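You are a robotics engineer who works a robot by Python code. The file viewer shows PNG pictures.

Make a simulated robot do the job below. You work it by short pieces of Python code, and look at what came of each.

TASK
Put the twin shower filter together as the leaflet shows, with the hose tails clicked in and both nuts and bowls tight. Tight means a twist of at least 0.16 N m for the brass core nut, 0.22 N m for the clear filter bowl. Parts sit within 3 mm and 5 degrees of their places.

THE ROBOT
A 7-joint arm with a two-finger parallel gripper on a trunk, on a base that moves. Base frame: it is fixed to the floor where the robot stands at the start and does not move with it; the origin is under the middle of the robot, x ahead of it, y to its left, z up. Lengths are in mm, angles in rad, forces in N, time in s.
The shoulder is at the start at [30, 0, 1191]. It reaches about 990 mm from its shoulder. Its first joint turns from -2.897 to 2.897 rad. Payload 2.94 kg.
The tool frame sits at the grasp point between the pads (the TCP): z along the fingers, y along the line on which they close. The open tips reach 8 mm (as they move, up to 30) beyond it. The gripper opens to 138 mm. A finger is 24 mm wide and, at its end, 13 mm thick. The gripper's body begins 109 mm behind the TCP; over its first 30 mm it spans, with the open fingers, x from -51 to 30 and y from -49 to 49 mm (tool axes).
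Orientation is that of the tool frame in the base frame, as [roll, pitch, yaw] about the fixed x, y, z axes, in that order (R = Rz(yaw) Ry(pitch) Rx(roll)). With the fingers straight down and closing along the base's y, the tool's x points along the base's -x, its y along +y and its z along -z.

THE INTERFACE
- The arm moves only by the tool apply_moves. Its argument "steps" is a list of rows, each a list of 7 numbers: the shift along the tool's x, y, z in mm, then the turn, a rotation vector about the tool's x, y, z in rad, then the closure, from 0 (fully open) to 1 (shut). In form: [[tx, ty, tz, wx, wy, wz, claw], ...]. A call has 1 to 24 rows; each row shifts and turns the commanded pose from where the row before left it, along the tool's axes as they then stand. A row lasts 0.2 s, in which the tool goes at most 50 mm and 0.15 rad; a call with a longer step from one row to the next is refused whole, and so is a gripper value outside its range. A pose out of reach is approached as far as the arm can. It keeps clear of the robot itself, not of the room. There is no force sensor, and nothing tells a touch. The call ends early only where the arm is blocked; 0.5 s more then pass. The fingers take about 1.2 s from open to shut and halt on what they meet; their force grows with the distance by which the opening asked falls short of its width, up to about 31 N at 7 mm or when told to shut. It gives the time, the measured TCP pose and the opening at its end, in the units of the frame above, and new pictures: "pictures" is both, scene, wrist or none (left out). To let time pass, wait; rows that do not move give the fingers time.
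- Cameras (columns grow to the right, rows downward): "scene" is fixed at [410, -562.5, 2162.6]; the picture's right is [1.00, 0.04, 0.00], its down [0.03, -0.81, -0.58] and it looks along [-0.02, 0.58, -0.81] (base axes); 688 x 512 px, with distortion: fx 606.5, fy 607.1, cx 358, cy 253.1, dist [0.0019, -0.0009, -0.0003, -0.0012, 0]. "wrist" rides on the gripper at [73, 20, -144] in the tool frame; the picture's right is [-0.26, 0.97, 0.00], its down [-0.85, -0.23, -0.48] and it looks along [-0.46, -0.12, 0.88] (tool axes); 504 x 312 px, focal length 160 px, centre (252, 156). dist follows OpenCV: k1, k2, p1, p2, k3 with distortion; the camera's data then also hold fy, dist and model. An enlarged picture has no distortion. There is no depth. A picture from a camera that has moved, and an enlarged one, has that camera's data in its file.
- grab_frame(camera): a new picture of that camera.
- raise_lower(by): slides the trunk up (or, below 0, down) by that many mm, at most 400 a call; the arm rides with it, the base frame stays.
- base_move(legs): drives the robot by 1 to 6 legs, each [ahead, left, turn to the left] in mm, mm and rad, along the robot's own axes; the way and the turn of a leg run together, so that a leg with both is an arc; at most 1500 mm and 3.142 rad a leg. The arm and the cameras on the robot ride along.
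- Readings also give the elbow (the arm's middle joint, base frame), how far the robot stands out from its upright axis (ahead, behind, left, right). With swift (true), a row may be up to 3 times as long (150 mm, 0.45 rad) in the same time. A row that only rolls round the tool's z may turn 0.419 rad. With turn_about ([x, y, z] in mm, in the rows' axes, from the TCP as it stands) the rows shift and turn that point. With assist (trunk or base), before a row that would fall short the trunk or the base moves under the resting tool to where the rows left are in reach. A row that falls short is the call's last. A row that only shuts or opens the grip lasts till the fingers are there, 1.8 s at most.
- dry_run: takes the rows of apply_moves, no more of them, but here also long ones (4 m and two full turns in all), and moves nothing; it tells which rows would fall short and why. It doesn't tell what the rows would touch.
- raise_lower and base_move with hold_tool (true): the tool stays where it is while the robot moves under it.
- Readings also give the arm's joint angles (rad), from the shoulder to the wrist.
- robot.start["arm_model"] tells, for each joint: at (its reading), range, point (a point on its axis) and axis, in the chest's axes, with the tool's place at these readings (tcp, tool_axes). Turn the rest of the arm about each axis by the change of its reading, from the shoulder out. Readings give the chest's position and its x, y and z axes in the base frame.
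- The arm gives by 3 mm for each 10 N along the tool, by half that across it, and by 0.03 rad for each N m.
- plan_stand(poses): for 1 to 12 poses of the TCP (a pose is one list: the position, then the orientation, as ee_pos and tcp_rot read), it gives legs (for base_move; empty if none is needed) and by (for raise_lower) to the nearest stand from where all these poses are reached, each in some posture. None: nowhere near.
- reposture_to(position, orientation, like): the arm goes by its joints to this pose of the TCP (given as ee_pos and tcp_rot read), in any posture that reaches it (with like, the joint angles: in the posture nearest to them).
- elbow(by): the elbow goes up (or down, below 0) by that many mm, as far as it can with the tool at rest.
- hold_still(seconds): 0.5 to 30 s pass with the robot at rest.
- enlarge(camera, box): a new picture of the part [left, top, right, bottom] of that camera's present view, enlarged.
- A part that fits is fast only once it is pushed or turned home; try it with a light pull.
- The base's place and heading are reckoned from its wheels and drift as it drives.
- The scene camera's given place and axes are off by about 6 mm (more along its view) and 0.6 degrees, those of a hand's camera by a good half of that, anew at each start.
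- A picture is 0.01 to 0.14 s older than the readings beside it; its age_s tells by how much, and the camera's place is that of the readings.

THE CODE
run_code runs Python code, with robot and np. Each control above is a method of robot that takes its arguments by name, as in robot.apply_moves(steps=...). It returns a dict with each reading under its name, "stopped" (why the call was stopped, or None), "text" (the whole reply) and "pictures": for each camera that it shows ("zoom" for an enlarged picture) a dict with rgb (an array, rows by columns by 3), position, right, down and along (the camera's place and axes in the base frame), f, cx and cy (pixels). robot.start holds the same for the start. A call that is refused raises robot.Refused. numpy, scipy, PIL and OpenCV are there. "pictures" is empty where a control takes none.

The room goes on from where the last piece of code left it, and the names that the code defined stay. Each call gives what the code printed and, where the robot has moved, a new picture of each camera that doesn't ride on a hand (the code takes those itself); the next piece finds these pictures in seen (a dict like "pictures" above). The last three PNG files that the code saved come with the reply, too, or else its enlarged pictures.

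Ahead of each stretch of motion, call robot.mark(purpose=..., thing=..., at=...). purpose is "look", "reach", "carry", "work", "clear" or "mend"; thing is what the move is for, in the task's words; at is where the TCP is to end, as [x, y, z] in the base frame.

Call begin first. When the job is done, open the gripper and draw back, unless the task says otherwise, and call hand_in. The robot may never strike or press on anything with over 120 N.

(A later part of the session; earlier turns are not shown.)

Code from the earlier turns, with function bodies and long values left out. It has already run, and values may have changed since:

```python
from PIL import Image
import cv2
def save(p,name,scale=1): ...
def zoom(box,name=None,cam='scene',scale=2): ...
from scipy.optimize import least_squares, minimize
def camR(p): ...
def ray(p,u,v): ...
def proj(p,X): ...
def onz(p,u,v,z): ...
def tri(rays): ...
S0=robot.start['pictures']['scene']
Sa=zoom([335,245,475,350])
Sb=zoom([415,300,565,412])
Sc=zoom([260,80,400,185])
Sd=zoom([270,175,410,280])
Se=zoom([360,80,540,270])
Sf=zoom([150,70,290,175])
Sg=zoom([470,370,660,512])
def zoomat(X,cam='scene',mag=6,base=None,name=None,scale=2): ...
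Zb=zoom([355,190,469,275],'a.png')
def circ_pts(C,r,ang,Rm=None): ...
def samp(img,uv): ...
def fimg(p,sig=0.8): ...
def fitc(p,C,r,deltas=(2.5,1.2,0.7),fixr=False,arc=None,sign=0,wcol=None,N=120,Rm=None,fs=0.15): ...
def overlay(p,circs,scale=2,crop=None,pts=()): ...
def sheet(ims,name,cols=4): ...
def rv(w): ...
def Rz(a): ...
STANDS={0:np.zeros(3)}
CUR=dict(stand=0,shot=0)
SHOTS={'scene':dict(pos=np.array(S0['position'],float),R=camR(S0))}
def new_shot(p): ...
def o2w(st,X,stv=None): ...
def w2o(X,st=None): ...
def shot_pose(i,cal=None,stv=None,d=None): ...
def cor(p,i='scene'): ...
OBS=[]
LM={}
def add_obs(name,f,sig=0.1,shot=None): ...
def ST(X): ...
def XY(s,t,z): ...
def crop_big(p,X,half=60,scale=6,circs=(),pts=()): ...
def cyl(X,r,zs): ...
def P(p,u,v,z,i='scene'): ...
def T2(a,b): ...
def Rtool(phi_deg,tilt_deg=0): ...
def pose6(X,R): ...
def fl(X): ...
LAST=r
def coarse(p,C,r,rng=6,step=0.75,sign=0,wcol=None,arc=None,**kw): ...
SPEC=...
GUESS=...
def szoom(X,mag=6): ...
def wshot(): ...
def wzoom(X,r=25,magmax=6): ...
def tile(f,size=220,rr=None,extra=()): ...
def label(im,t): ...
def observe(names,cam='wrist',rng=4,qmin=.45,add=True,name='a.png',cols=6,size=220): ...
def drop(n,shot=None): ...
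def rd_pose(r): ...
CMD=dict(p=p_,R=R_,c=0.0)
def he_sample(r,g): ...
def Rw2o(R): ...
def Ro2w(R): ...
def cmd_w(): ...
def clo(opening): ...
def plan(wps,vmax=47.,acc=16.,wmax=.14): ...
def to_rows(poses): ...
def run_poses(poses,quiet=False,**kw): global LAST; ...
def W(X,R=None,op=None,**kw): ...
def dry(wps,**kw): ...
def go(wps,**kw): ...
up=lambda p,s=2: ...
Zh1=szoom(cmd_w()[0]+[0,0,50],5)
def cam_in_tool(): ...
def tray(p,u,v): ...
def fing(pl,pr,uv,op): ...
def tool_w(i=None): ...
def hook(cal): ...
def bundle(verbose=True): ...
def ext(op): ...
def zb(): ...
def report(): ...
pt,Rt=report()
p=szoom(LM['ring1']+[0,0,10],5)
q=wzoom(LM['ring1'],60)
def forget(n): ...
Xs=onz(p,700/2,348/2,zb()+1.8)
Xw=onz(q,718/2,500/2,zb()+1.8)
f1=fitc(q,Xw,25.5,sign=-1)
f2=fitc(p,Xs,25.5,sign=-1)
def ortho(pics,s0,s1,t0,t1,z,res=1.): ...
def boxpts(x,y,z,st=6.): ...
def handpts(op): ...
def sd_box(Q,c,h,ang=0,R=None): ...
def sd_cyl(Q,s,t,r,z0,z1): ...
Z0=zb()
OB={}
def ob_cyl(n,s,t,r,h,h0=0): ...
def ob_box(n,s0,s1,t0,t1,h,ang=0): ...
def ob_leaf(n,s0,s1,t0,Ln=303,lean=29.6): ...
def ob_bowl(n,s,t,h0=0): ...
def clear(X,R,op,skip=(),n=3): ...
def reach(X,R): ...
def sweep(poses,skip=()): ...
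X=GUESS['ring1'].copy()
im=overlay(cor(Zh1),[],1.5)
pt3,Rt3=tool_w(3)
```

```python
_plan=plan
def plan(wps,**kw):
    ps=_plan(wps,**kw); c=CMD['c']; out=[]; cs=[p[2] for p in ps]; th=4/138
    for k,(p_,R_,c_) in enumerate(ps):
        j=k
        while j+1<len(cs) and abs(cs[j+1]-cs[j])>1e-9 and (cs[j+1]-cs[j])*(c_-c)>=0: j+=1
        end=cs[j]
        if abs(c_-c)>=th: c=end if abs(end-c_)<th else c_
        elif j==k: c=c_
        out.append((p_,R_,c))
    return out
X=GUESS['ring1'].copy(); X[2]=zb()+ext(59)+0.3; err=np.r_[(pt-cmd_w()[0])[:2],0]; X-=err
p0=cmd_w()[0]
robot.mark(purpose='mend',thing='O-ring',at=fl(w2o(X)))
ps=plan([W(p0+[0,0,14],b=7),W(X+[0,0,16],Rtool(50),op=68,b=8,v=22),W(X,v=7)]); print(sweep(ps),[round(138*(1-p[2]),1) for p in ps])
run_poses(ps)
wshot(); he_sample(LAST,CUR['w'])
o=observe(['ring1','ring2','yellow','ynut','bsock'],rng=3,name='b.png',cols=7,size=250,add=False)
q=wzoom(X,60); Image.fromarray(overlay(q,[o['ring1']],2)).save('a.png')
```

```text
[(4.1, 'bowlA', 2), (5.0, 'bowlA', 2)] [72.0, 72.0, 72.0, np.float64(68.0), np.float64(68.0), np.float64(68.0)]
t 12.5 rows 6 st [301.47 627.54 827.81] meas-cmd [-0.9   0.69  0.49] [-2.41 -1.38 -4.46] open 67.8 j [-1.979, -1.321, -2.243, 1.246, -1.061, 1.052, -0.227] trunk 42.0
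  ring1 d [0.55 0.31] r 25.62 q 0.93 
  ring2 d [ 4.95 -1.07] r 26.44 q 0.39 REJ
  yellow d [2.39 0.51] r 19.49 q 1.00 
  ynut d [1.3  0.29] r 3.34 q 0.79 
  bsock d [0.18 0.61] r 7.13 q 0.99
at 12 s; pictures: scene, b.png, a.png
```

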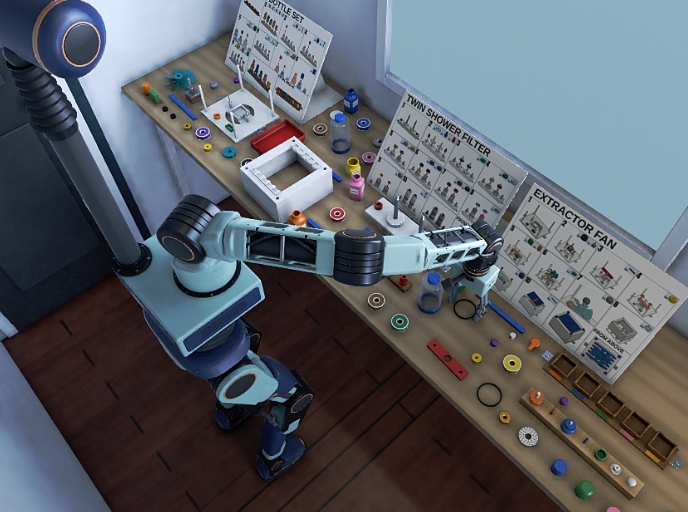

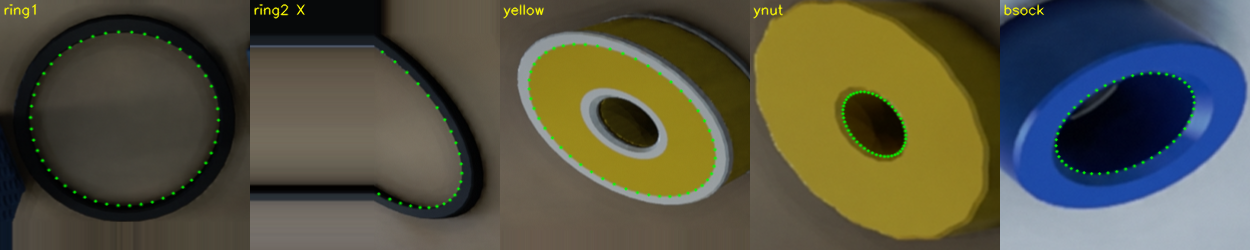

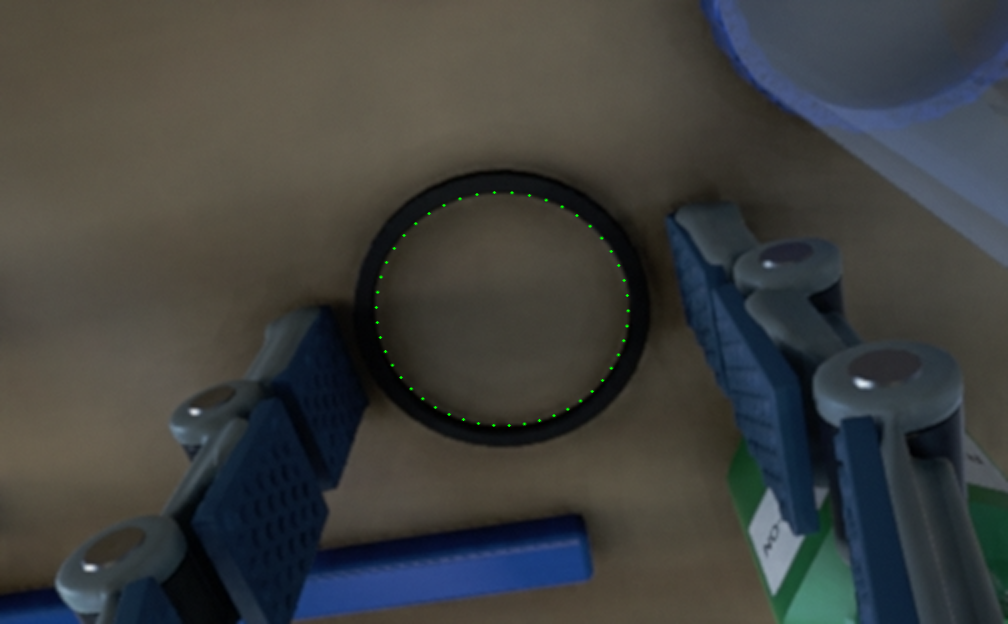

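```python
for k in ['yellow','ynut','bsock']: add_obs(k,o[k],.12)
add_obs('ring1',o['ring1'],.15)
os_=observe(['ring1'],'scene',rng=1,name=None)
bundle(); pt,Rt=report(); print('ring in tool',Rt.T@(LM['ring1']-pt), 'bench',zb(),LM['ring1'][2])
p=szoom(LM['ring1']+[0,0,10],6)
im=overlay(p,[(LM['ring1'],29.6)],2,pts=[pt+Rt@np.array([sx*11.8,sy*33.9,ext(67.8)-.4]) for sx in(1,-1) for sy in(1,-1)]); Image.fromarray(im[150:900,300:1100]).save('a.png')
```

```text
ring1 d [-1.05 -0.31] r 25.27 q 0.71 
cost 17.7 n 66 wrist [1.92 0.98 2.46] [-3.47 -5.16  2.48] stand [  0.94   0.39 -17.52] shot d [-0.37  0.25 -0.52  0.55  0.82 -0.33]
 worst [('bsock', 'scene', 0.55), ('rodL', 1, 0.41), ('white', 2, 0.36), ('nutA', 1, 0.34), ('rsock', 1, 0.34)]
vision tcp [300.22 627.84 829.11] vision-cmd [-1.16  0.29  1.3 ] [ 1.41 -1.55 -2.72] tips over bench 2.39
ring in tool [-0.36 -1.63 28.29] bench 799.0640019559053 800.8171276469969
at 12 s; pictures: a.png
```

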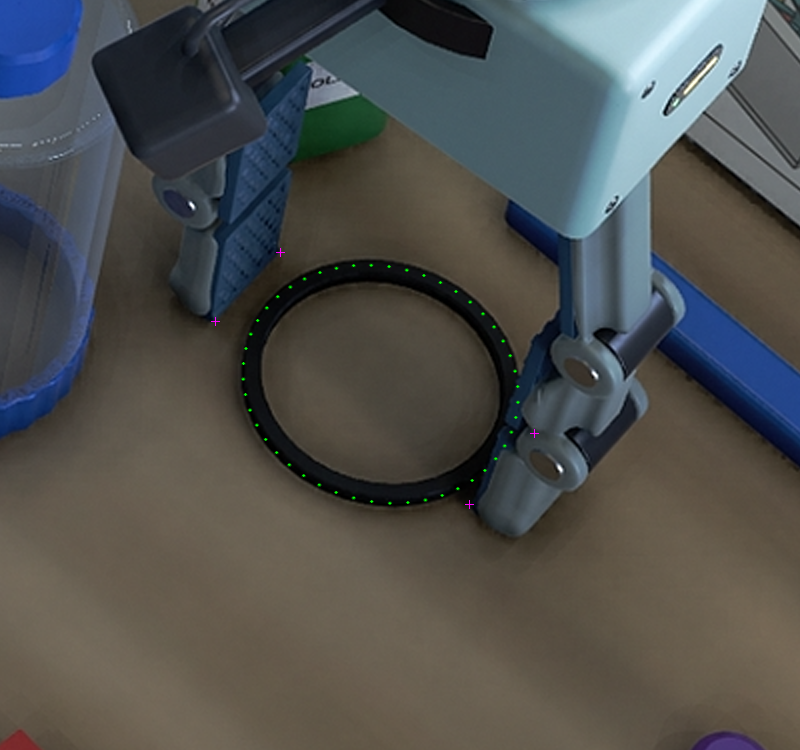

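```python
def shift_w(d): return CMD['p']+Rz(-STANDS[CUR['stand']][2])@np.asarray(d,float)
def grip(op,d=None,extra=0):
    ps=[]
    if d is not None: ps.append((shift_w(d),CMD['R'],CMD['c']))
    p_=ps[-1][0] if ps else CMD['p']
    ps+=[(p_,CMD['R'],clo(op))]*(1+extra)
    return run_poses(ps)
robot.mark(purpose='reach',thing='O-ring',at=fl(CMD['p']))
grip(54,Rt@np.array([0,-1.4,0])+[0,0,-1.3],1)
wshot(); he_sample(LAST,CUR['w'])
o=observe(['ring1','yellow','ynut','bsock'],rng=2,name=None,add=False)
for k in ['yellow','ynut','bsock']: add_obs(k,o[k],.12)
bundle(); pt,Rt=report(); print(Rt.T@(o['ring1']['C']-pt))
q=wzoom(LM['ring1'],45); Image.fromarray(overlay(q,[],2)).save('a.png')
```

```text
t 13.3 rows 3 st [302.78 627.66 826.51] meas-cmd [-0.81  2.74  2.39] [ 0.07 -4.68 -1.47] open 58.7 j [-1.981, -1.326, -2.239, 1.234, -1.058, 1.058, -0.237] trunk 42.0
  ring1 d [1.85 0.18] r 25.65 q 0.86 
  yellow d [ 1.46 -0.51] r 19.36 q 1.00 
  ynut d [ 1.56 -0.47] r 3.68 q 0.82 
  bsock d [ 0.66 -0.35] r 7.12 q 1.00 
cost 19.8 n 69 wrist [1.96 0.97 2.46] [-3.51 -5.43  2.73] stand [  0.82   0.55 -17.61] shot d [-0.31  0.88 -0.3   0.13 -0.07 -0.37]
 worst [('bsock', 'scene', 0.56), ('rodL', 1, 0.41), ('white', 2, 0.35), ('rsock', 1, 0.34), ('nutA', 1, 0.34)]
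vision tcp [302.66 628.77 829.89] vision-cmd [0.03 1.11 3.38] [ 3.9   0.23 -2.57] tips over bench 2.11
[ 0.42 -1.03 29.07]
at 13 s; pictures: scene, a.png
```

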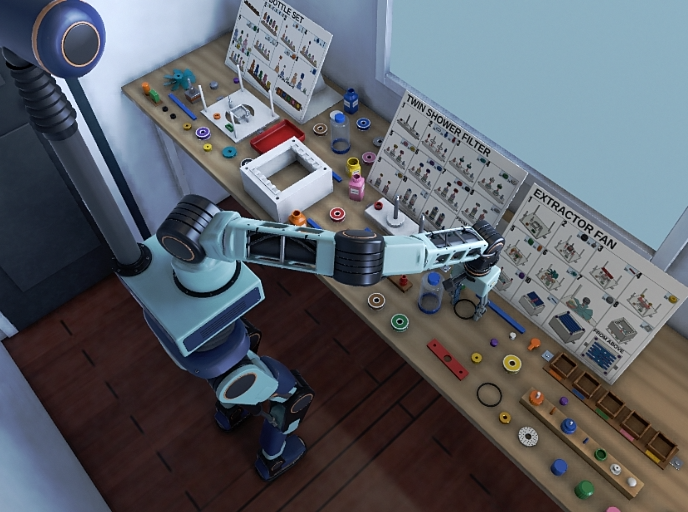

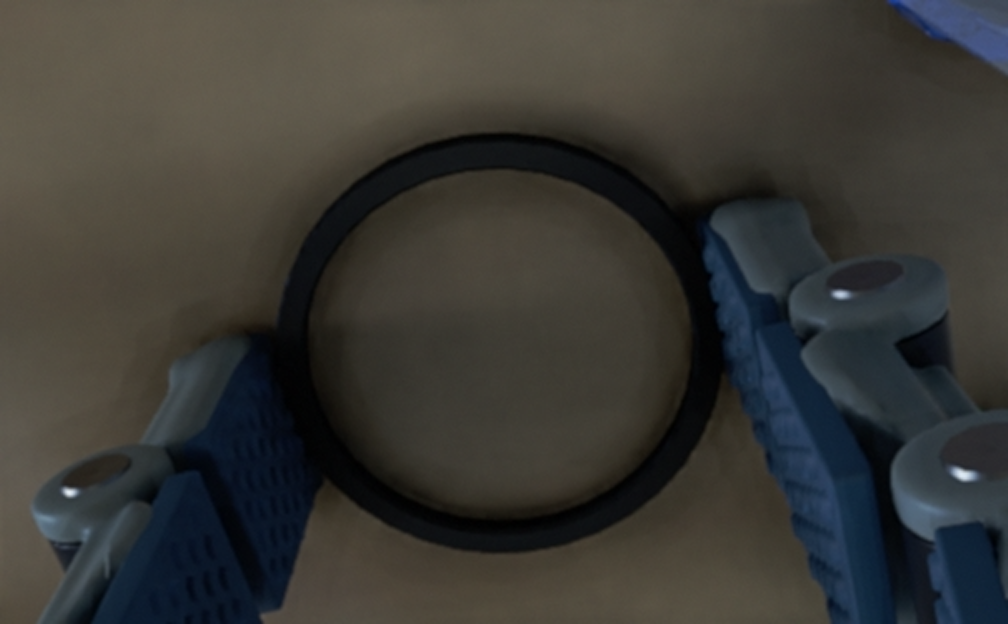

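```python
robot.mark(purpose='carry',thing='O-ring',at=fl(w2o([*LM['rodL'][:2],zb()+28.5+31])))
go([W(cmd_w()[0]+[0,0,22],v=12)])
def tcam(p):
    pc,Rc=cam_in_tool(); q=dict(p); q.update(position=pc,right=Rc[:,0],down=Rc[:,1],along=Rc[:,2]); return q
def hzoom(C,r):
    b=tcam(CUR['w']); uv=proj(b,circ_pts(C,r,np.linspace(0,6.28,16))); u,v=(uv.max(0)+uv.min(0))/2; ex=(uv.max(0)-uv.min(0))/2
    mag=float(np.clip(min(252/ex[0],156/ex[1]),1.2,6)); hw,hh=252/mag,156/mag
    return tcam(zoom([u-hw,v-hh,u+hw,v+hh],cam='wrist'))
wshot(); he_sample(LAST,CUR['w'])
o=observe(['yellow','ynut','bsock'],rng=2,name=None); forget('ring1')
bundle(); pt,Rt=report()
q=hzoom([0,0,28],36)
fi=fitc(q,[0,0,28.],25.6,sign=-1); fo=fitc(q,[0,0,28.],29.8,sign=1)
print(fi['C'],fi['r'],fi['q'],fo['C'],fo['r'],fo['q'])
Image.fromarray(overlay(q,[fi,fo],2)).save('a.png')
p=szoom(pt-[0,0,20],6)
Image.fromarray(overlay(p,[(pt+Rt@fi['C'],25.6)],2)[150:900,300:1100]).save('b.png')
```

```text
t 14.3 rows 3 st [302.63 627.66 848.51] meas-cmd [0.75 1.9  1.19] [ 0.71 -3.9   3.53] open 58.7 j [-1.97, -1.295, -2.222, 1.246, -1.045, 1.084, -0.246] trunk 42.0
  yellow d [0.53 0.38] r 19.35 q 1.00 
  ynut d [0.2  0.35] r 3.30 q 0.89 
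  bsock d [-0.16  0.7 ] r 7.13 q 0.97 
cost 20.0 n 70 wrist [1.92 0.96 2.46] [-3.59 -5.15  2.72] stand [  0.89   0.5  -17.46] shot d [-0.22 -0.2  -0.24  0.01  0.28  0.32]
 worst [('bsock', 'scene', 0.57), ('rodL', 1, 0.4), ('white', 2, 0.35), ('nutA', 1, 0.34), ('rsock', 1, 0.33)]
vision tcp [304.08 628.62 850.2 ] vision-cmd [1.44 0.89 1.69] [1.86 0.1  5.28] tips over bench 22.37
[ 0.43  0.07 28.  ] 25.519033690627765 0.8916666666666667 [-0.1  -0.09 28.  ] 30.220302941910557 0.7833333333333333
at 14 s; pictures: scene, a.png, b.png
```

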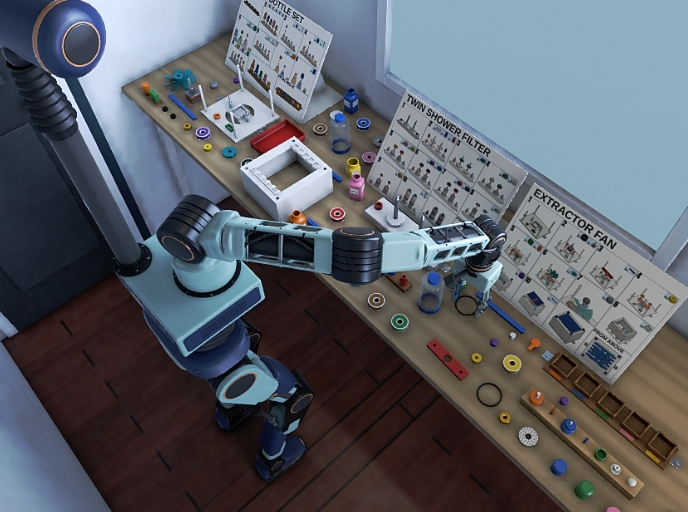

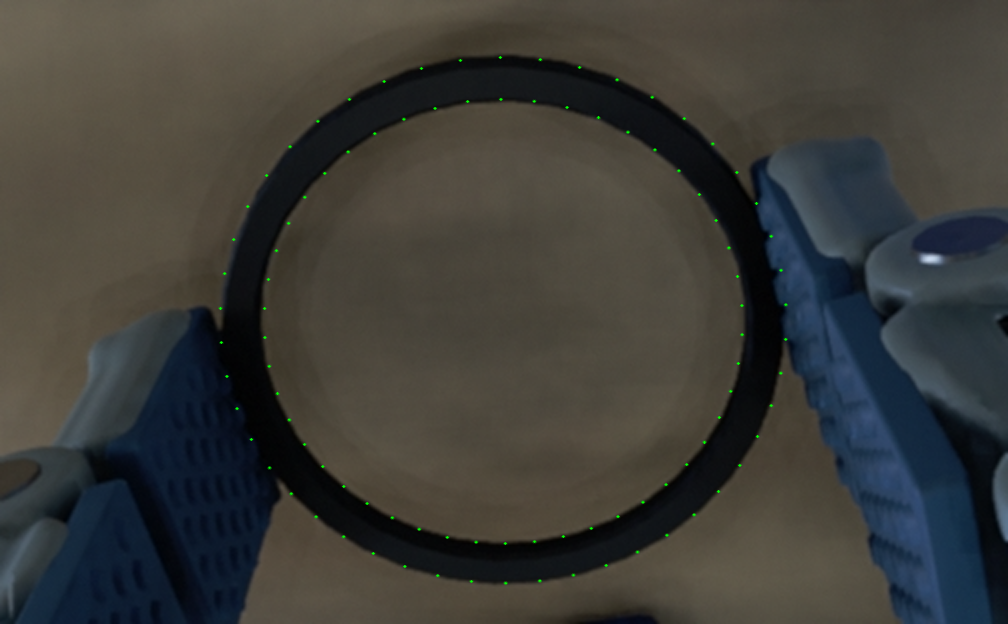

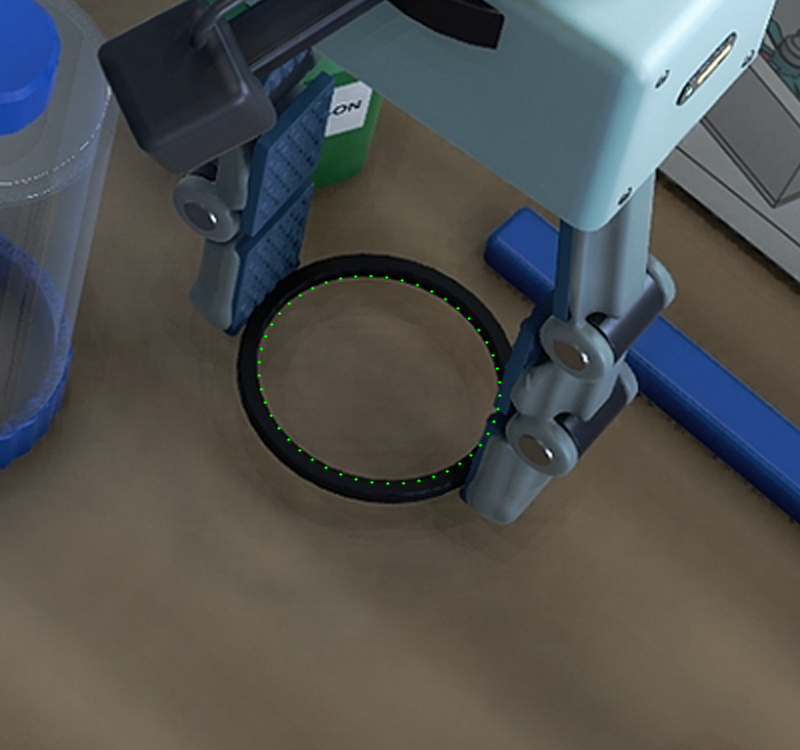

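```python
def sweep(poses,skip=(),held=None):
    best={}; prev=(CMD['p'],CMD['R'],CMD['c'])
    for k,(p_,R_,c_) in enumerate(poses):
        for f in (.5,1):
            X=o2w(CUR['stand'],prev[0]+(p_-prev[0])*f); op=138*(1-(prev[2]+(c_-prev[2])*f))
            if held is not None: op=max(op,held[0])
            Hp=handpts(op)
            if held is not None and len(held)>1: Hp=np.vstack([Hp,held[1]])
            Q=ST(Hp@Ro2w(R_).T+X)
            for n,fn in OB.items():
                if n in skip: continue
                d=float(fn(Q).min())
                if n not in best or d<best[n][0]: best[n]=(round(d,1),k)
        prev=(p_,R_,c_)
    return sorted(best.items(),key=lambda kv:kv[1][0])[:4]
def ringpts(r,zs,C=(0,0,0),Rm=None): return np.vstack([circ_pts(np.array(C,float)+(np.eye(3) if Rm is None else Rm)@np.array([0,0,z]),r,np.linspace(0,6.28,24),Rm) for z in zs])
p0=cmd_w()[0]; L=LM['rodL']
err=np.array([0.,0,0])
ps=plan([W([*p0[:2],1010],b=50),W([*L[:2],1010],Rtool(45),b=45),W([*L[:2],890],v=30)])
print(len(ps),sweep(ps,held=(59,ringpts(30,[30]))))
```

```text
16 [('bowlA', (13.1, 1)), ('rollon', (13.3, 0)), ('bossL', (21.1, 15)), ('rodL', (22.9, 12))]
at 14 s; pictures: none, as the robot has not moved
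```

```python
run_poses(ps); wshot(); he_sample(LAST,CUR['w']); save(CUR['w'],'w.png',2)
o=observe(['rsock','bsock','btail','rtail','red','tealA'],rng=3,name='b.png',add=False)
pt,Rt=report()
q=wzoom([*L[:2],850],48); Image.fromarray(overlay(q,cyl(L,25,[839.5,827.5])+cyl(L,5.5,[839.5]),2)).save('a.png')
```

```text
t 17.9 rows 16 st [-12.53 687.22 890.  ] meas-cmd [-1.72  1.94 -2.2 ] [-3.24 -0.47 -2.26] open 58.7 j [-2.393, -1.087, -2.215, 1.627, -1.019, 0.981, 0.541] trunk 42.0
  rsock d [ 0.37 -0.01] r 7.24 q 1.00 
  bsock d [1.23 0.05] r 8.13 q 0.91 
  btail d [ 0.54 -0.18] r 3.98 q 1.00 
  rtail d [ 0.56 -0.25] r 3.95 q 0.97 
vision tcp [-12.98 688.24 890.26] vision-cmd [-0.45  1.02  0.26] [-1.15 -1.82 -3.15] tips over bench 62.43
at 18 s; pictures: scene, w.png, b.png, a.png
```

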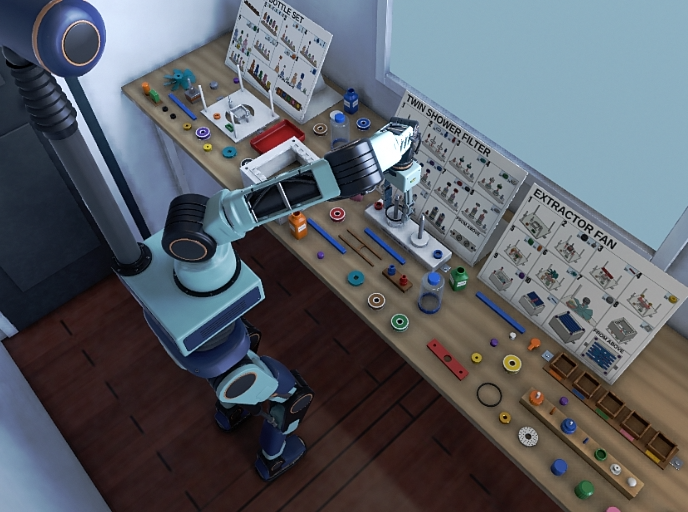

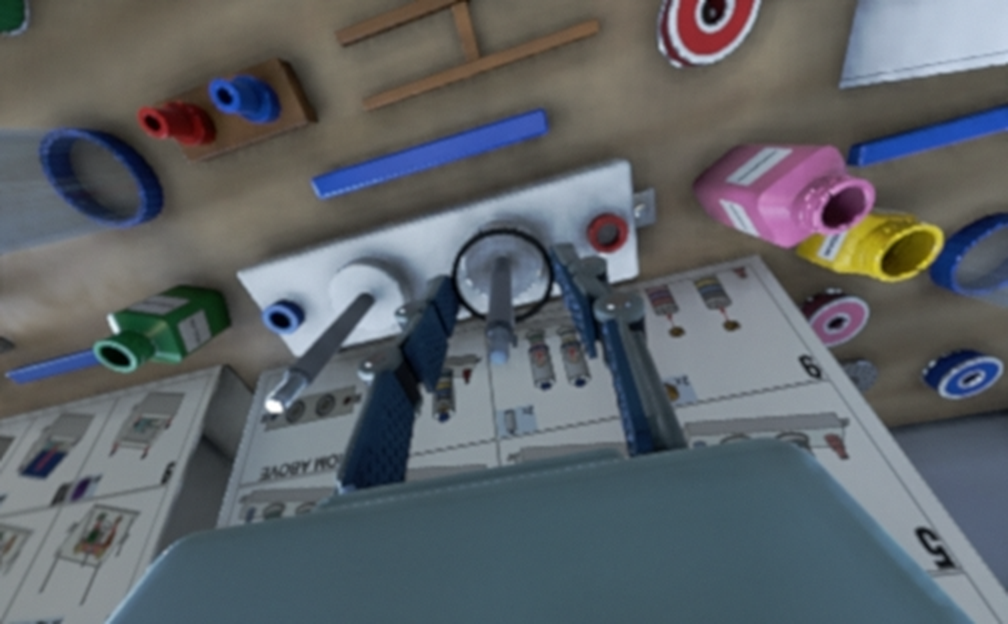

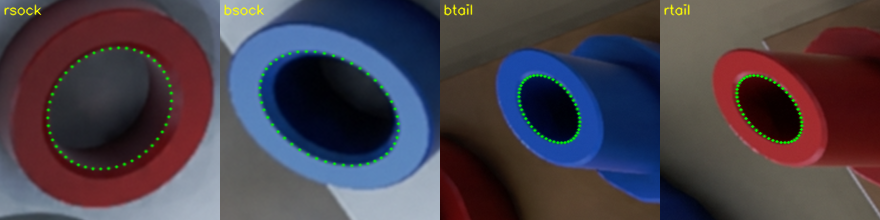

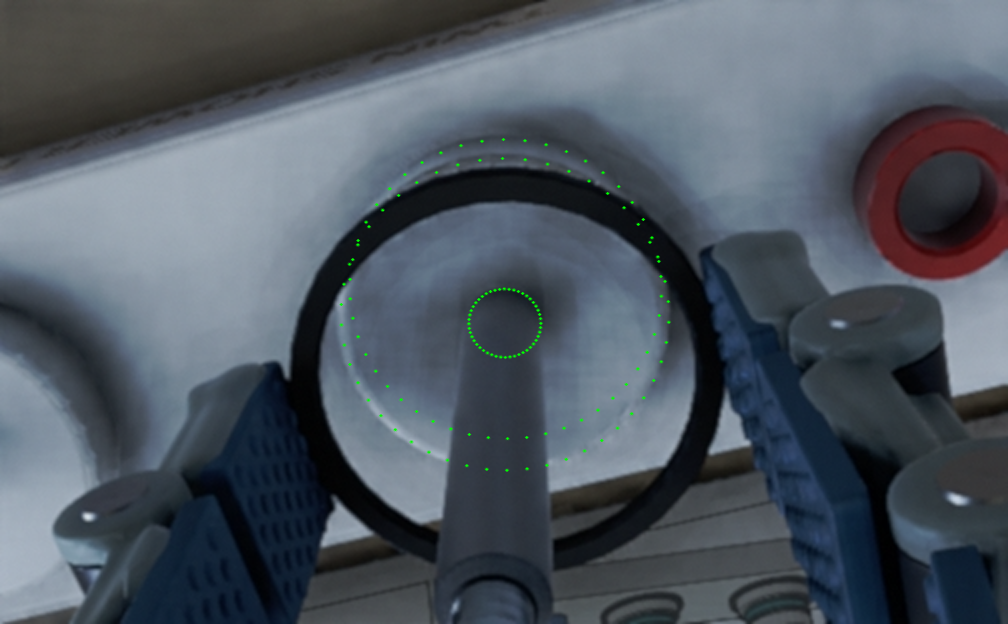

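```python
ims=[];FF={}
for k in ['rodL','rodR']:
    for cam in ['w','s']:
        p=wzoom(LM[k]-[0,0,5],14) if cam=='w' else cor(Zb)
        f=fitc(p,LM[k],3.2,deltas=(1.2,.8,.5),N=60); FF[k,cam]=f; print(k,cam,ST(f['C']-LM[k]),f['r'],f['q'])
        ims.append(tile(f,330,rr=8)); ims.append(tile(dict(f,r=.01),330,rr=8))
sheet(ims,'a.png',4)
```

```text
rodL w [0.54 0.54 0.  ] 3.0433162755585594 0.85
rodL s [-0.37 -1.03  0.  ] 3.4791165223642073 0.55
rodR w [ 0.28 -0.12  0.  ] 4.201540498985198 0.36666666666666664
rodR s [-0.49  0.62  0.  ] 2.8798000834445516 0.85
at 18 s; pictures: a.png
```

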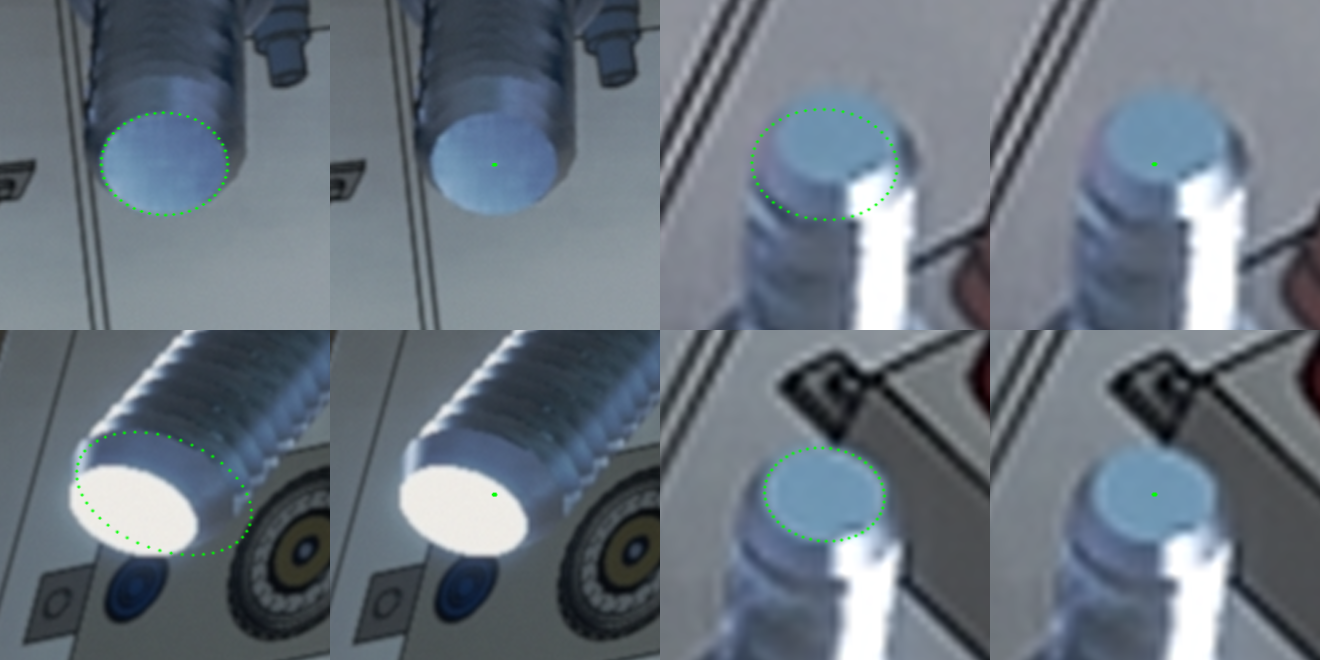

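```python
for k in ['rodL','rodR']:
    SPEC[k]=(3.0,dict(deltas=(.7,.5,.4),N=60)); OBS[:]=[o_ for o_ in OBS if not(o_['n']==k and o_['shot']=='scene')]
    p=cor(Zb); C=coarse(p,LM[k],2.95,1.5,.15,wcol=[1,0,-1]) if 0 else onz(p,*(proj(p,LM[k])+[-0.9,-1.0]),LM[k][2]); f=fitc(p,C,2.95,deltas=(.6,.4),N=60,fixr=True); add_obs(k,f,.15); ims.append(tile(f,200,rr=7))
ims=ims[-2:]
for k in ['rodL','rodR']:
    p=wzoom(LM[k],10); C=coarse(p,LM[k],3.0,2.4,.3); f=fitc(p,C,3.0,deltas=(.7,.5,.4),N=60); add_obs(k,f,.06); print(k,f['r'],f['q']); ims.append(tile(f,200,rr=7))
for k in ['rsock','btail','rtail']: add_obs(k,o[k],.12)
sheet(ims,'b.png',4)
# leaflet plane
a=np.radians(29.6); LE1=XY(1,0,0); LE2=XY(0,np.sin(a),np.cos(a)); LE0=XY(0,744,zb())
def lpatch(p,X,half,res):
    g=np.arange(-half,half+1e-6,res); A,B=np.meshgrid(g,-g); uv=proj(p,X+A[...,None]*LE1+B[...,None]*LE2)
    H,Wd=p['rgb'].shape[:2]; ins=(uv[...,0]>0)&(uv[...,0]<Wd)&(uv[...,1]>0)&(uv[...,1]<H)
    return samp(np.asarray(p['rgb'],float),uv).astype('float32'),ins.mean()
im,_=lpatch(cor(Se),LE0+LE1*16+LE2*150,215,.4); im=im[150:-150].astype('uint8').copy()
for u in range(-200,231,50): cv2.putText(im,str(u),(int((u-16+215)/.4),14),0,.45,(255,0,0)); im[:20,int((u-16+215)/.4)]=(255,0,0)
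for v in range(0,301,50): y=int((150+215-v)/.4)-150; cv2.putText(im,str(v),(2,y),0,.45,(255,0,0)); im[min(y,len(im)-1),:20]=(255,0,0)
Image.fromarray(im).save('a.png')
```

```text
rodL 3.0377457800336733 0.8666666666666667
rodR 3.1063721960088913 0.9833333333333333
at 18 s; pictures: b.png, a.png
```

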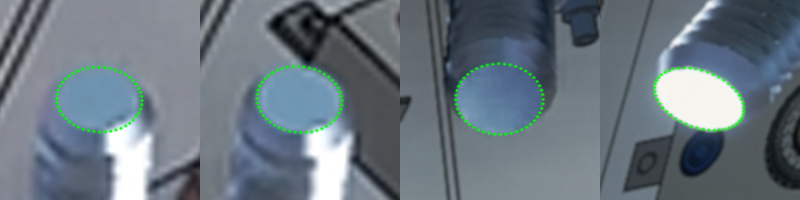

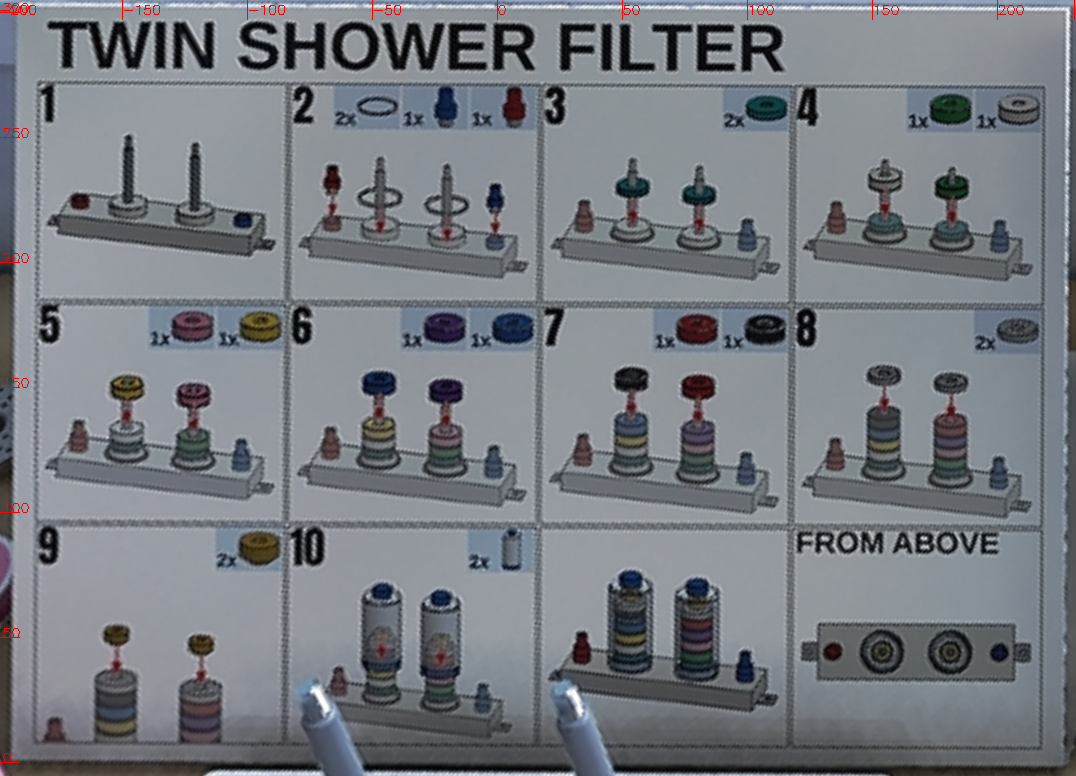

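```python
LF={}
for j,(u,v) in enumerate([(-179,86),(-99,85),(-76,86),(-153,34),(-119,32),(-46,64),(-23,62),(0,83),(53,67),(80,65),(99,38),(154,44),(181,44),(133,88),(191,88),(-148,129),(-122,127),(-47,125),(-21,123),(53,127),(80,123),(155,129),(181,125),(-179,175),(-78,175),(22,175),(123,175)]):
    X=LE0+LE1*u+LE2*v; p=cor(Zb); T,ins=lpatch(p,X,11,.2)
    if ins<1: p=cor(Se); T,ins=lpatch(p,X,11,.2)
    n='lf%d'%j; LF[n]=T; add_obs(n,dict(p=p,C=X,r=1),.15)
def hand_mask_hit(X,margin=14,held=None):
    b=tcam(CUR['w']); pt,Rt=tool_w(); Xt=Rt.T@(X-pt); d=Xt-b['position']; n=np.linalg.norm(d); d/=n
    Hp=handpts(LAST['opening']); Hp=Hp[(Hp[:,0]<31)]
    if held is not None: Hp=np.vstack([Hp,held])
    q=Hp-b['position']; al=q@d; m=(al>15)&(al<n)
    return bool(m.any() and (np.linalg.norm(q[m]-al[m,None]*d,axis=1)/al[m]*n).min()<margin)
def obs_leaf(rng=3,held=None,nmax=10,verbose=True):
    b=cor(CUR['w'],CUR['wi']); res=[]
    cand=[n for n in LF if (LM[n]-b['position'])@b['along']>30 and 12<proj(b,LM[n])[0]<492 and 12<proj(b,LM[n])[1]<300 and not hand_mask_hit(LM[n],12,held)]
    if len(cand)>nmax: cand=[cand[int(i)] for i in np.linspace(0,len(cand)-1,nmax)]
    for n in cand:
        X=LM[n]; p=wzoom(X,(11+rng)*1.45); I,ins=lpatch(p,X,11+rng,.2)
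        if ins<.97: continue
        hp=lambda A,s:cv2.GaussianBlur(A,(0,0),s)-cv2.GaussianBlur(A,(0,0),12)
        M=cv2.matchTemplate(hp(I,2.5),hp(LF[n],1.0),cv2.TM_CCOEFF_NORMED); y,x=np.unravel_index(M.argmax(),M.shape)
        if not(0<y<M.shape[0]-1 and 0<x<M.shape[1]-1) or M[y,x]<.8: res.append((n,round(float(M.max()),2),'X')); continue
        sub=lambda a,b_,c:.5*(a-c)/(a-2*b_+c); dx=(x+sub(*M[y,x-1:x+2]))*.2-rng; dy=-((y+sub(*M[y-1:y+2,x]))*.2-rng)
        add_obs(n,dict(p=p,C=X+LE1*dx+LE2*dy,r=1),.12); res.append((n,round(float(M[y,x]),2),round(float(dx),1),round(float(dy),1)))
    if verbose: print(res)
    return res
obs_leaf(5,nmax=30); bundle(); pt,Rt=report()
for n in ['rodL','rodR','rsock','bsock']: print(n,ST(LM[n]))
q=hzoom([0,0,28],36); fi=fitc(q,[0,0,28.],25.6,sign=-1); fo=fitc(q,[0,0,28.],30.1,sign=1); print(fi['C'],fi['r'],fi['q'],fo['C'],fo['r'],fo['q'])
Cr=pt+Rt@((fi['C']+fo['C'])/2); print('ring',ST(Cr),'to rod',ST(LM['rodL']-Cr))
p=szoom(Cr-[0,0,10],6); fs=fitc(p,Cr,25.5,sign=-1); fs2=fitc(p,Cr,30.1,sign=1); print('scene ring',ST(fs['C']),fs['q'],ST(fs2['C']),fs2['q'])
Image.fromarray(overlay(p,[fs,fs2]+cyl(LM['rodL'],25,[zb()+40.5,zb()+28.5]),2)[150:900,300:1100]).save('a.png')
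```

```text
[('lf0', 0.97, 0.2, 1.3), ('lf2', 0.22, 'X'), ('lf3', 0.94, 0.6, 0.5), ('lf4', 0.89, 1.2, 0.4), ('lf6', 0.92, 3.4, 0.7), ('lf7', 0.91, 3.8, 1.4), ('lf12', 0.17, 'X'), ('lf14', 0.18, 'X'), ('lf23', 0.95, 0.2, 2.4)]
cost 21.9 n 108 wrist [1.97 1.05 2.46] [-3.07 -5.43  2.52] stand [  0.45   0.76 -17.61] shot d [-0.13  0.32 -0.32 -0.43  0.15  0.5 ]
 worst [('rodR', 1, 0.58), ('bsock', 'scene', 0.55), ('bsock', 1, 0.39), ('rsock', 1, 0.36), ('rodL', 1, 0.35)]
vision tcp [-13.7  688.19 889.91] vision-cmd [-0.77  1.11 -0.09] [-1.56 -2.01 -2.65] tips over bench 61.88
rodL [-13.06 686.67 937.81]
rodR [ 80.98 686.06 937.85]
rsock [-80.93 686.79 837.64]
bsock [149.12 685.54 837.64]
[ 0.39 -0.   28.  ] 25.542389221596846 0.8 [-0.08 -0.03 28.  ] 30.19158906404134 0.65
ring [-13.63 687.99 861.91] to rod [ 0.57 -1.32 75.89]
scene ring [-14.1  687.82 861.91] 0.5 [-13.05 688.41 861.91] 0.475
at 18 s; pictures: a.png
```

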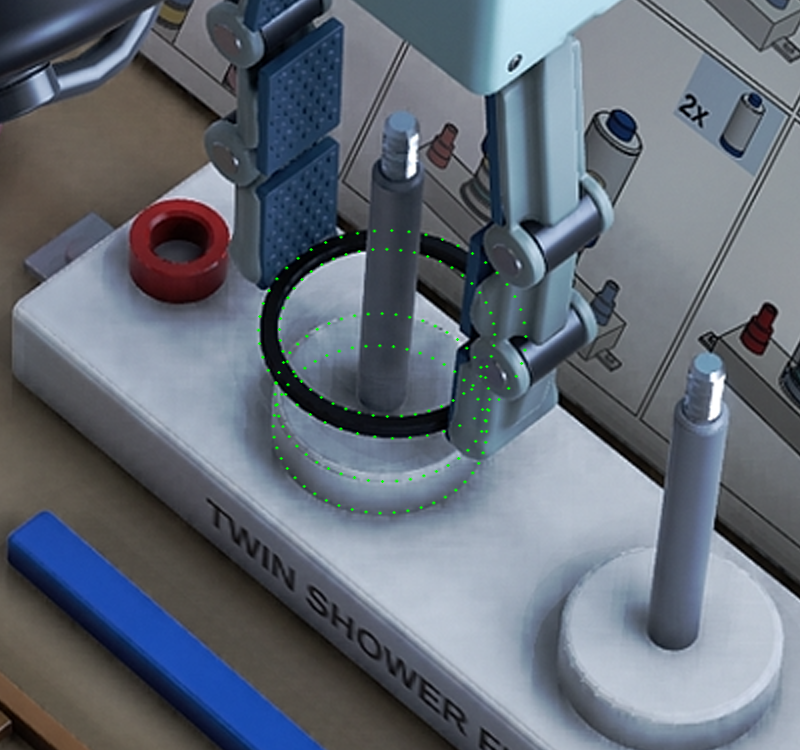

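```python
def locate(sigp=None,verbose=True):
    i=CUR['wi']; O=[o_ for o_ in OBS if o_['shot']==i]; sp=np.repeat(sigp or [1.0,.0012],3)
    if not O: print('no obs'); return report()
    X=np.array([LM[o_['n']] for o_ in O]); od=np.array([o_['d'] for o_ in O]); sg_=np.array([o_['sig'] for o_ in O])
    def f(d,raw=False):
        pos,R=shot_pose(i,d=d); q=(X-pos)@R; n=np.linalg.norm(q,axis=1); a=np.cross(q/n[:,None],od)
        if raw: return np.linalg.norm(a,axis=1)*n
        a=a/(1.5*sg_[:,None]); m=np.linalg.norm(a,axis=1,keepdims=True)+1e-9
        return np.r_[(a*np.sqrt(4*np.log1p(m**2/4))/m).ravel(),d/sp]
    d0=least_squares(lambda d:np.r_[f(d,True)/.3,d/sp],np.zeros(6),x_scale=sp,loss='soft_l1').x
    s=least_squares(f,d0,x_scale=sp); SHOTS[i]['d']=s.x; e=f(s.x,True); sd=np.sqrt(np.diag(np.linalg.inv(s.jac.T@s.jac)))
    if verbose: print('locate n=%d'%len(O),'d',s.x*[1,1,1,1e3,1e3,1e3],'sd',sd[:3],'res med %.2f'%np.median(e),[(o_['n'],round(float(x),2)) for o_,x in zip(O,e) if x>.35])
    return report()
def obs_rods(held=None,rng=2.4):
    out=[]
    for k in ['rodL','rodR']:
        if k not in LM or hand_mask_hit(LM[k],4,held): continue
        b=cor(CUR['w'],CUR['wi']); u,v=proj(b,LM[k])
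        if not(10<u<494 and 10<v<302): continue
        p=wzoom(LM[k],10); C=coarse(p,LM[k],3.05,rng,.3); f=fitc(p,C,3.05,deltas=(.7,.5,.4),N=60)
        if f['q']>.6 and abs(f['r']-3.05)<.2: add_obs(k,f,.06)
        out.append((k,round(f['r'],2),round(f['q'],2)))
    print(out)
def look_filter(held=None,extra=(),rng=3):
    wshot(); he_sample(LAST,CUR['w']); obs_rods(held,min(rng,6)); r=obs_leaf(rng,held,nmax=14,verbose=False); print('leaf',len([x for x in r if x[-1]!='X']),'of',len(r))
    if extra: observe([k for k in extra if k in LM and not hand_mask_hit(LM[k],8,held)],rng=2,name=None,qmin=.75)
    return locate()
def ring_in_hand():
    q=hzoom([0,0,28],36); C=coarse(q,np.array([0,0,28.]),25.5,4,sign=-1); fi=fitc(q,C,25.6,sign=-1); fo=fitc(q,C,30.1,sign=1,deltas=(1.2,.7)); print('in hand',fi['C'],round(fi['r'],2),round(fi['q'],2),fo['C'],round(fo['r'],2),round(fo['q'],2)); return (fi['C']+fo['C'])/2,q
ZP=zb()+28.5; ZBOSS=ZP+12
d=LM['rodL']-Cr; d[2]=ZBOSS+2+3.5-Cr[2]
p0=cmd_w()[0]; go([W(p0+d,v=10)])
pt,Rt=look_filter(extra=['rsock','btail','rtail']); Ch,q=ring_in_hand(); Cr=pt+Rt@Ch; print('ring',ST(Cr),'to rod',ST(LM['rodL']-Cr))
Image.fromarray(overlay(q,[],2)).save('a.png')
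```

```text
t 18.8 rows 2 st [-12.37 685.76 873.47] meas-cmd [-1.53  1.77  0.83] [-2.54  0.25 -1.26] open 58.7 j [-2.398, -1.108, -2.234, 1.63, -1.044, 0.958, 0.553] trunk 42.0
[('rodL', np.float64(3.02), 0.88), ('rodR', np.float64(3.08), 0.98)]
leaf 4 of 6
  btail d [-0.03  0.13] r 3.99 q 1.00 
  rtail d [0.21 0.15] r 4.04 q 0.99 
locate n=8 d [ 0.02 -0.35 -0.93 -1.35 -0.51  0.07] sd [0.14 0.11 0.09] res med 0.04 []
vision tcp [-13.48 686.24 874.31] vision-cmd [-1.11  0.48  0.84] [-1.42 -1.94 -1.38] tips over bench 46.27
in hand [ 0.37 -0.02 28.  ] 25.53 0.72 [-0.04 -0.08 28.  ] 30.19 0.67
ring [-13.38 686.03 846.31] to rod [ 0.31  0.64 91.49]
at 19 s; pictures: scene, a.png
```

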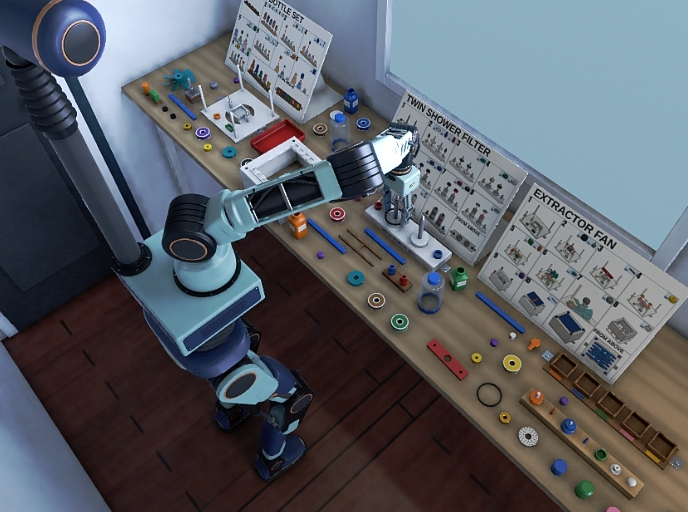

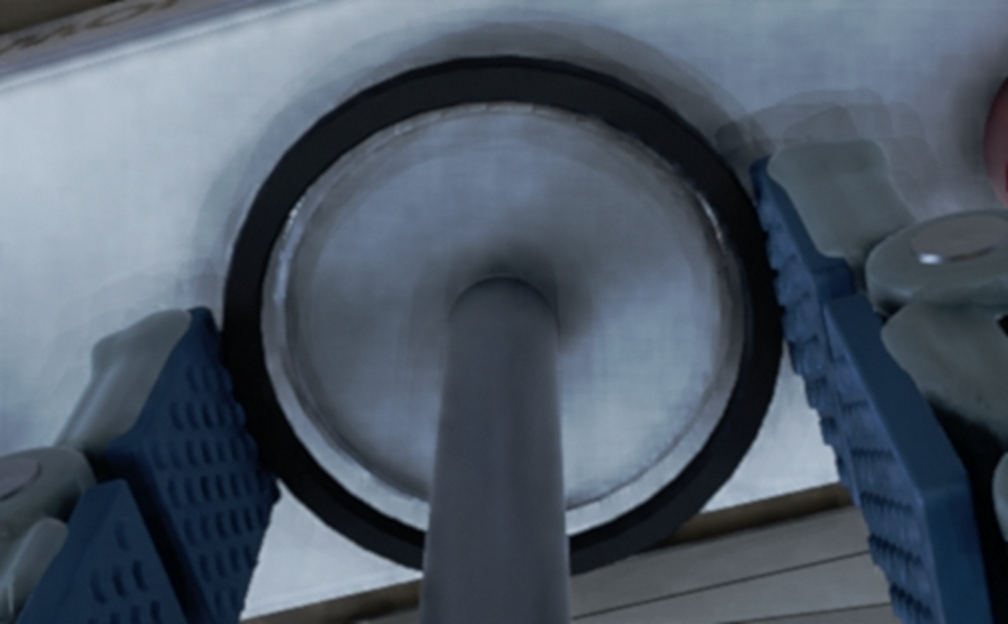

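```python
d=LM['rodL']-Cr; d[2]=0; p0=cmd_w()[0]
go([W(p0+d*.85+[0,0,-3],b=1.5,v=6),W(p0+d*.85+[0,0,-16],v=6)])
pt,Rt=look_filter(extra=['rsock','btail','rtail']); Ch,q=ring_in_hand(); Cr=pt+Rt@Ch; print('ring',ST(Cr),'to rod',ST(LM['rodL']-Cr))
Image.fromarray(overlay(q,[],2)).save('a.png')
p=szoom(Cr,6); Image.fromarray(overlay(p,[],2)[150:900,300:1100]).save('b.png')
```

```text
t 19.8 rows 3 st [-12.1  686.31 857.47] meas-cmd [-0.87  1.43 -0.27] [-1.11 -1.14 -1.27] open 58.7 j [-2.409, -1.138, -2.255, 1.621, -1.065, 0.935, 0.562] trunk 42.0
[('rodL', np.float64(3.0), 0.63), ('rodR', np.float64(3.07), 0.97)]
leaf 4 of 6
  rsock d [-1.43  1.22] r 7.26 q 0.97 
  btail d [-1.04  0.62] r 3.99 q 0.99 
  rtail d [-0.94  0.61] r 4.04 q 0.94 
locate n=9 d [ 0.08 -1.08 -0.69 -2.06 -1.18  0.81] sd [0.14 0.1  0.09] res med 0.06 []
vision tcp [-13.12 686.38 857.84] vision-cmd [-1.01  0.07  0.38] [-1.42 -1.47 -2.41] tips over bench 29.81
in hand [-0.55 -0.55 28.  ] 26.46 0.4 [ 0.11 -0.   28.  ] 30.09 0.57
ring [-12.8  686.56 829.85] to rod [ -0.27   0.12 107.96]
at 20 s; pictures: scene, a.png, b.png
```

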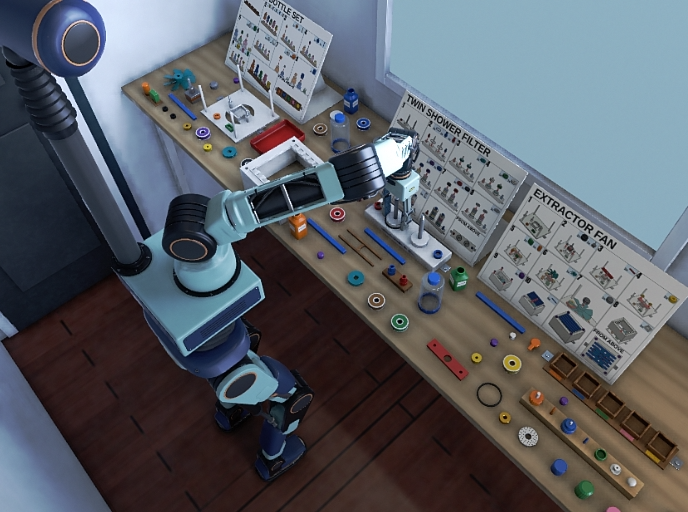

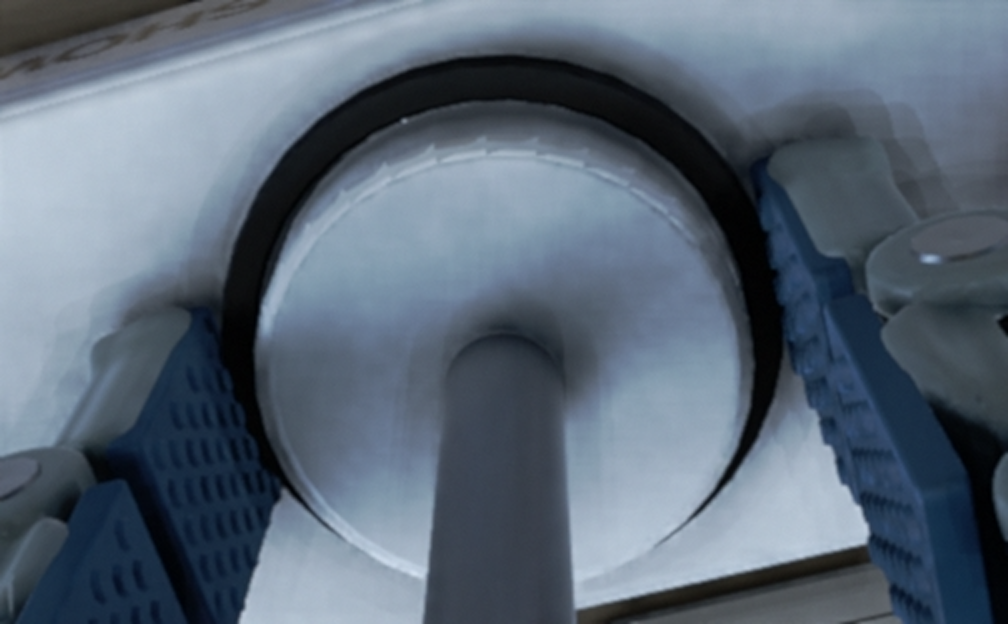

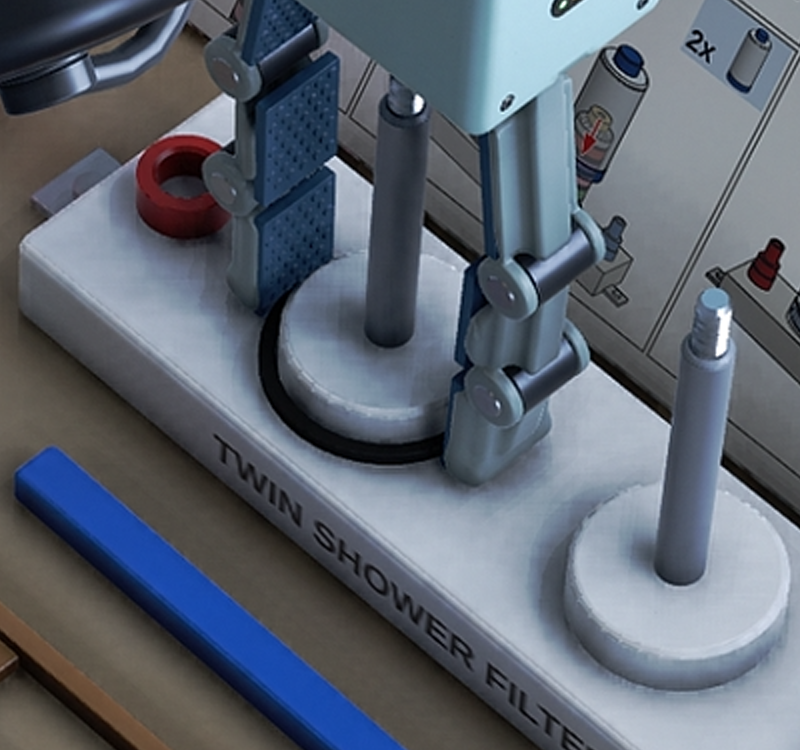

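```python
def grasp_scan(X,op,phis,tilts=(0,),skip=()):
    for tl in tilts:
        for phi in phis:
            R=Rtool(phi,tl); T=X-R[:,2]*ext(op); print(phi,tl,'reach %.0f'%reach(T,R),clear(T,R,op,skip))
X=LM['ring2'].copy(); X[2]=zb()+2.1
grasp_scan(X,70,range(-15,76,15),skip=['ring2'])
```

```text
-15 0 reach 681 [('nutA', 18.3), ('yellow', 23.5), ('ynut', 34.6)]
0 0 reach 681 [('nutA', 7.1), ('redplate', 28.5), ('ynut', 30.3)]
15 0 reach 681 [('nutA', 3.1), ('redplate', 20.7), ('ynut', 31.9)]
30 0 reach 681 [('nutA', 4.3), ('redplate', 18.8), ('ynut', 30.3)]
45 0 reach 681 [('nutA', 3.5), ('redplate', 20.3), ('rack', 24.8)]
60 0 reach 681 [('nutA', 12.0), ('rack', 16.1), ('redplate', 18.8)]
75 0 reach 681 [('rack', 18.3), ('redplate', 20.7), ('nutA', 24.0)]
at 20 s; pictures: none, as the robot has not moved
```

```python
def release(op,thing,at):
    robot.mark(purpose='clear',thing=thing,at=fl(w2o(at))); return [(CMD['p'],CMD['R'],clo(op))]
def plan_from(pre,wps,**kw):
    keep=dict(CMD)
    if pre: CMD.update(p=pre[-1][0],R=pre[-1][1],c=pre[-1][2])
    try: ps=plan(wps,**kw)
    finally: CMD.update(keep)
    return list(pre)+ps
p0=cmd_w()[0]; T=LM['ring2'].copy(); T[2]=zb()+ext(70)+11
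up_=p0+XY(0,-30,118)
ps1=plan_from(release(70,'O-ring',up_),[W(p0+[0,0,45],b=20),W(up_)]); print(len(ps1),sweep(ps1))
ps=plan_from([(CMD['p'],CMD['R'],clo(70))],[W(p0+[0,0,45],b=20),W(p0+XY(5,-40,145),b=50),W(XY(290,550,1000),b=80),W([*T[:2],925],Rtool(68),b=50),W(T,v=25)])
print(len(ps),sweep(ps)); print(robot.dry_run(steps=to_rows(ps[::-2][::-1]))['text'])
```

```text
7 [('plate', (1.8, 0)), ('bossL', (5.3, 0)), ('rsock', (9.0, 1)), ('rodL', (18.0, 0))]
21 [('plate', (1.8, 0)), ('bossL', (5.3, 0)), ('rsock', (9.0, 1)), ('ring2', (9.2, 20))]
every row is in reach
at 20 s; pictures: scene
```

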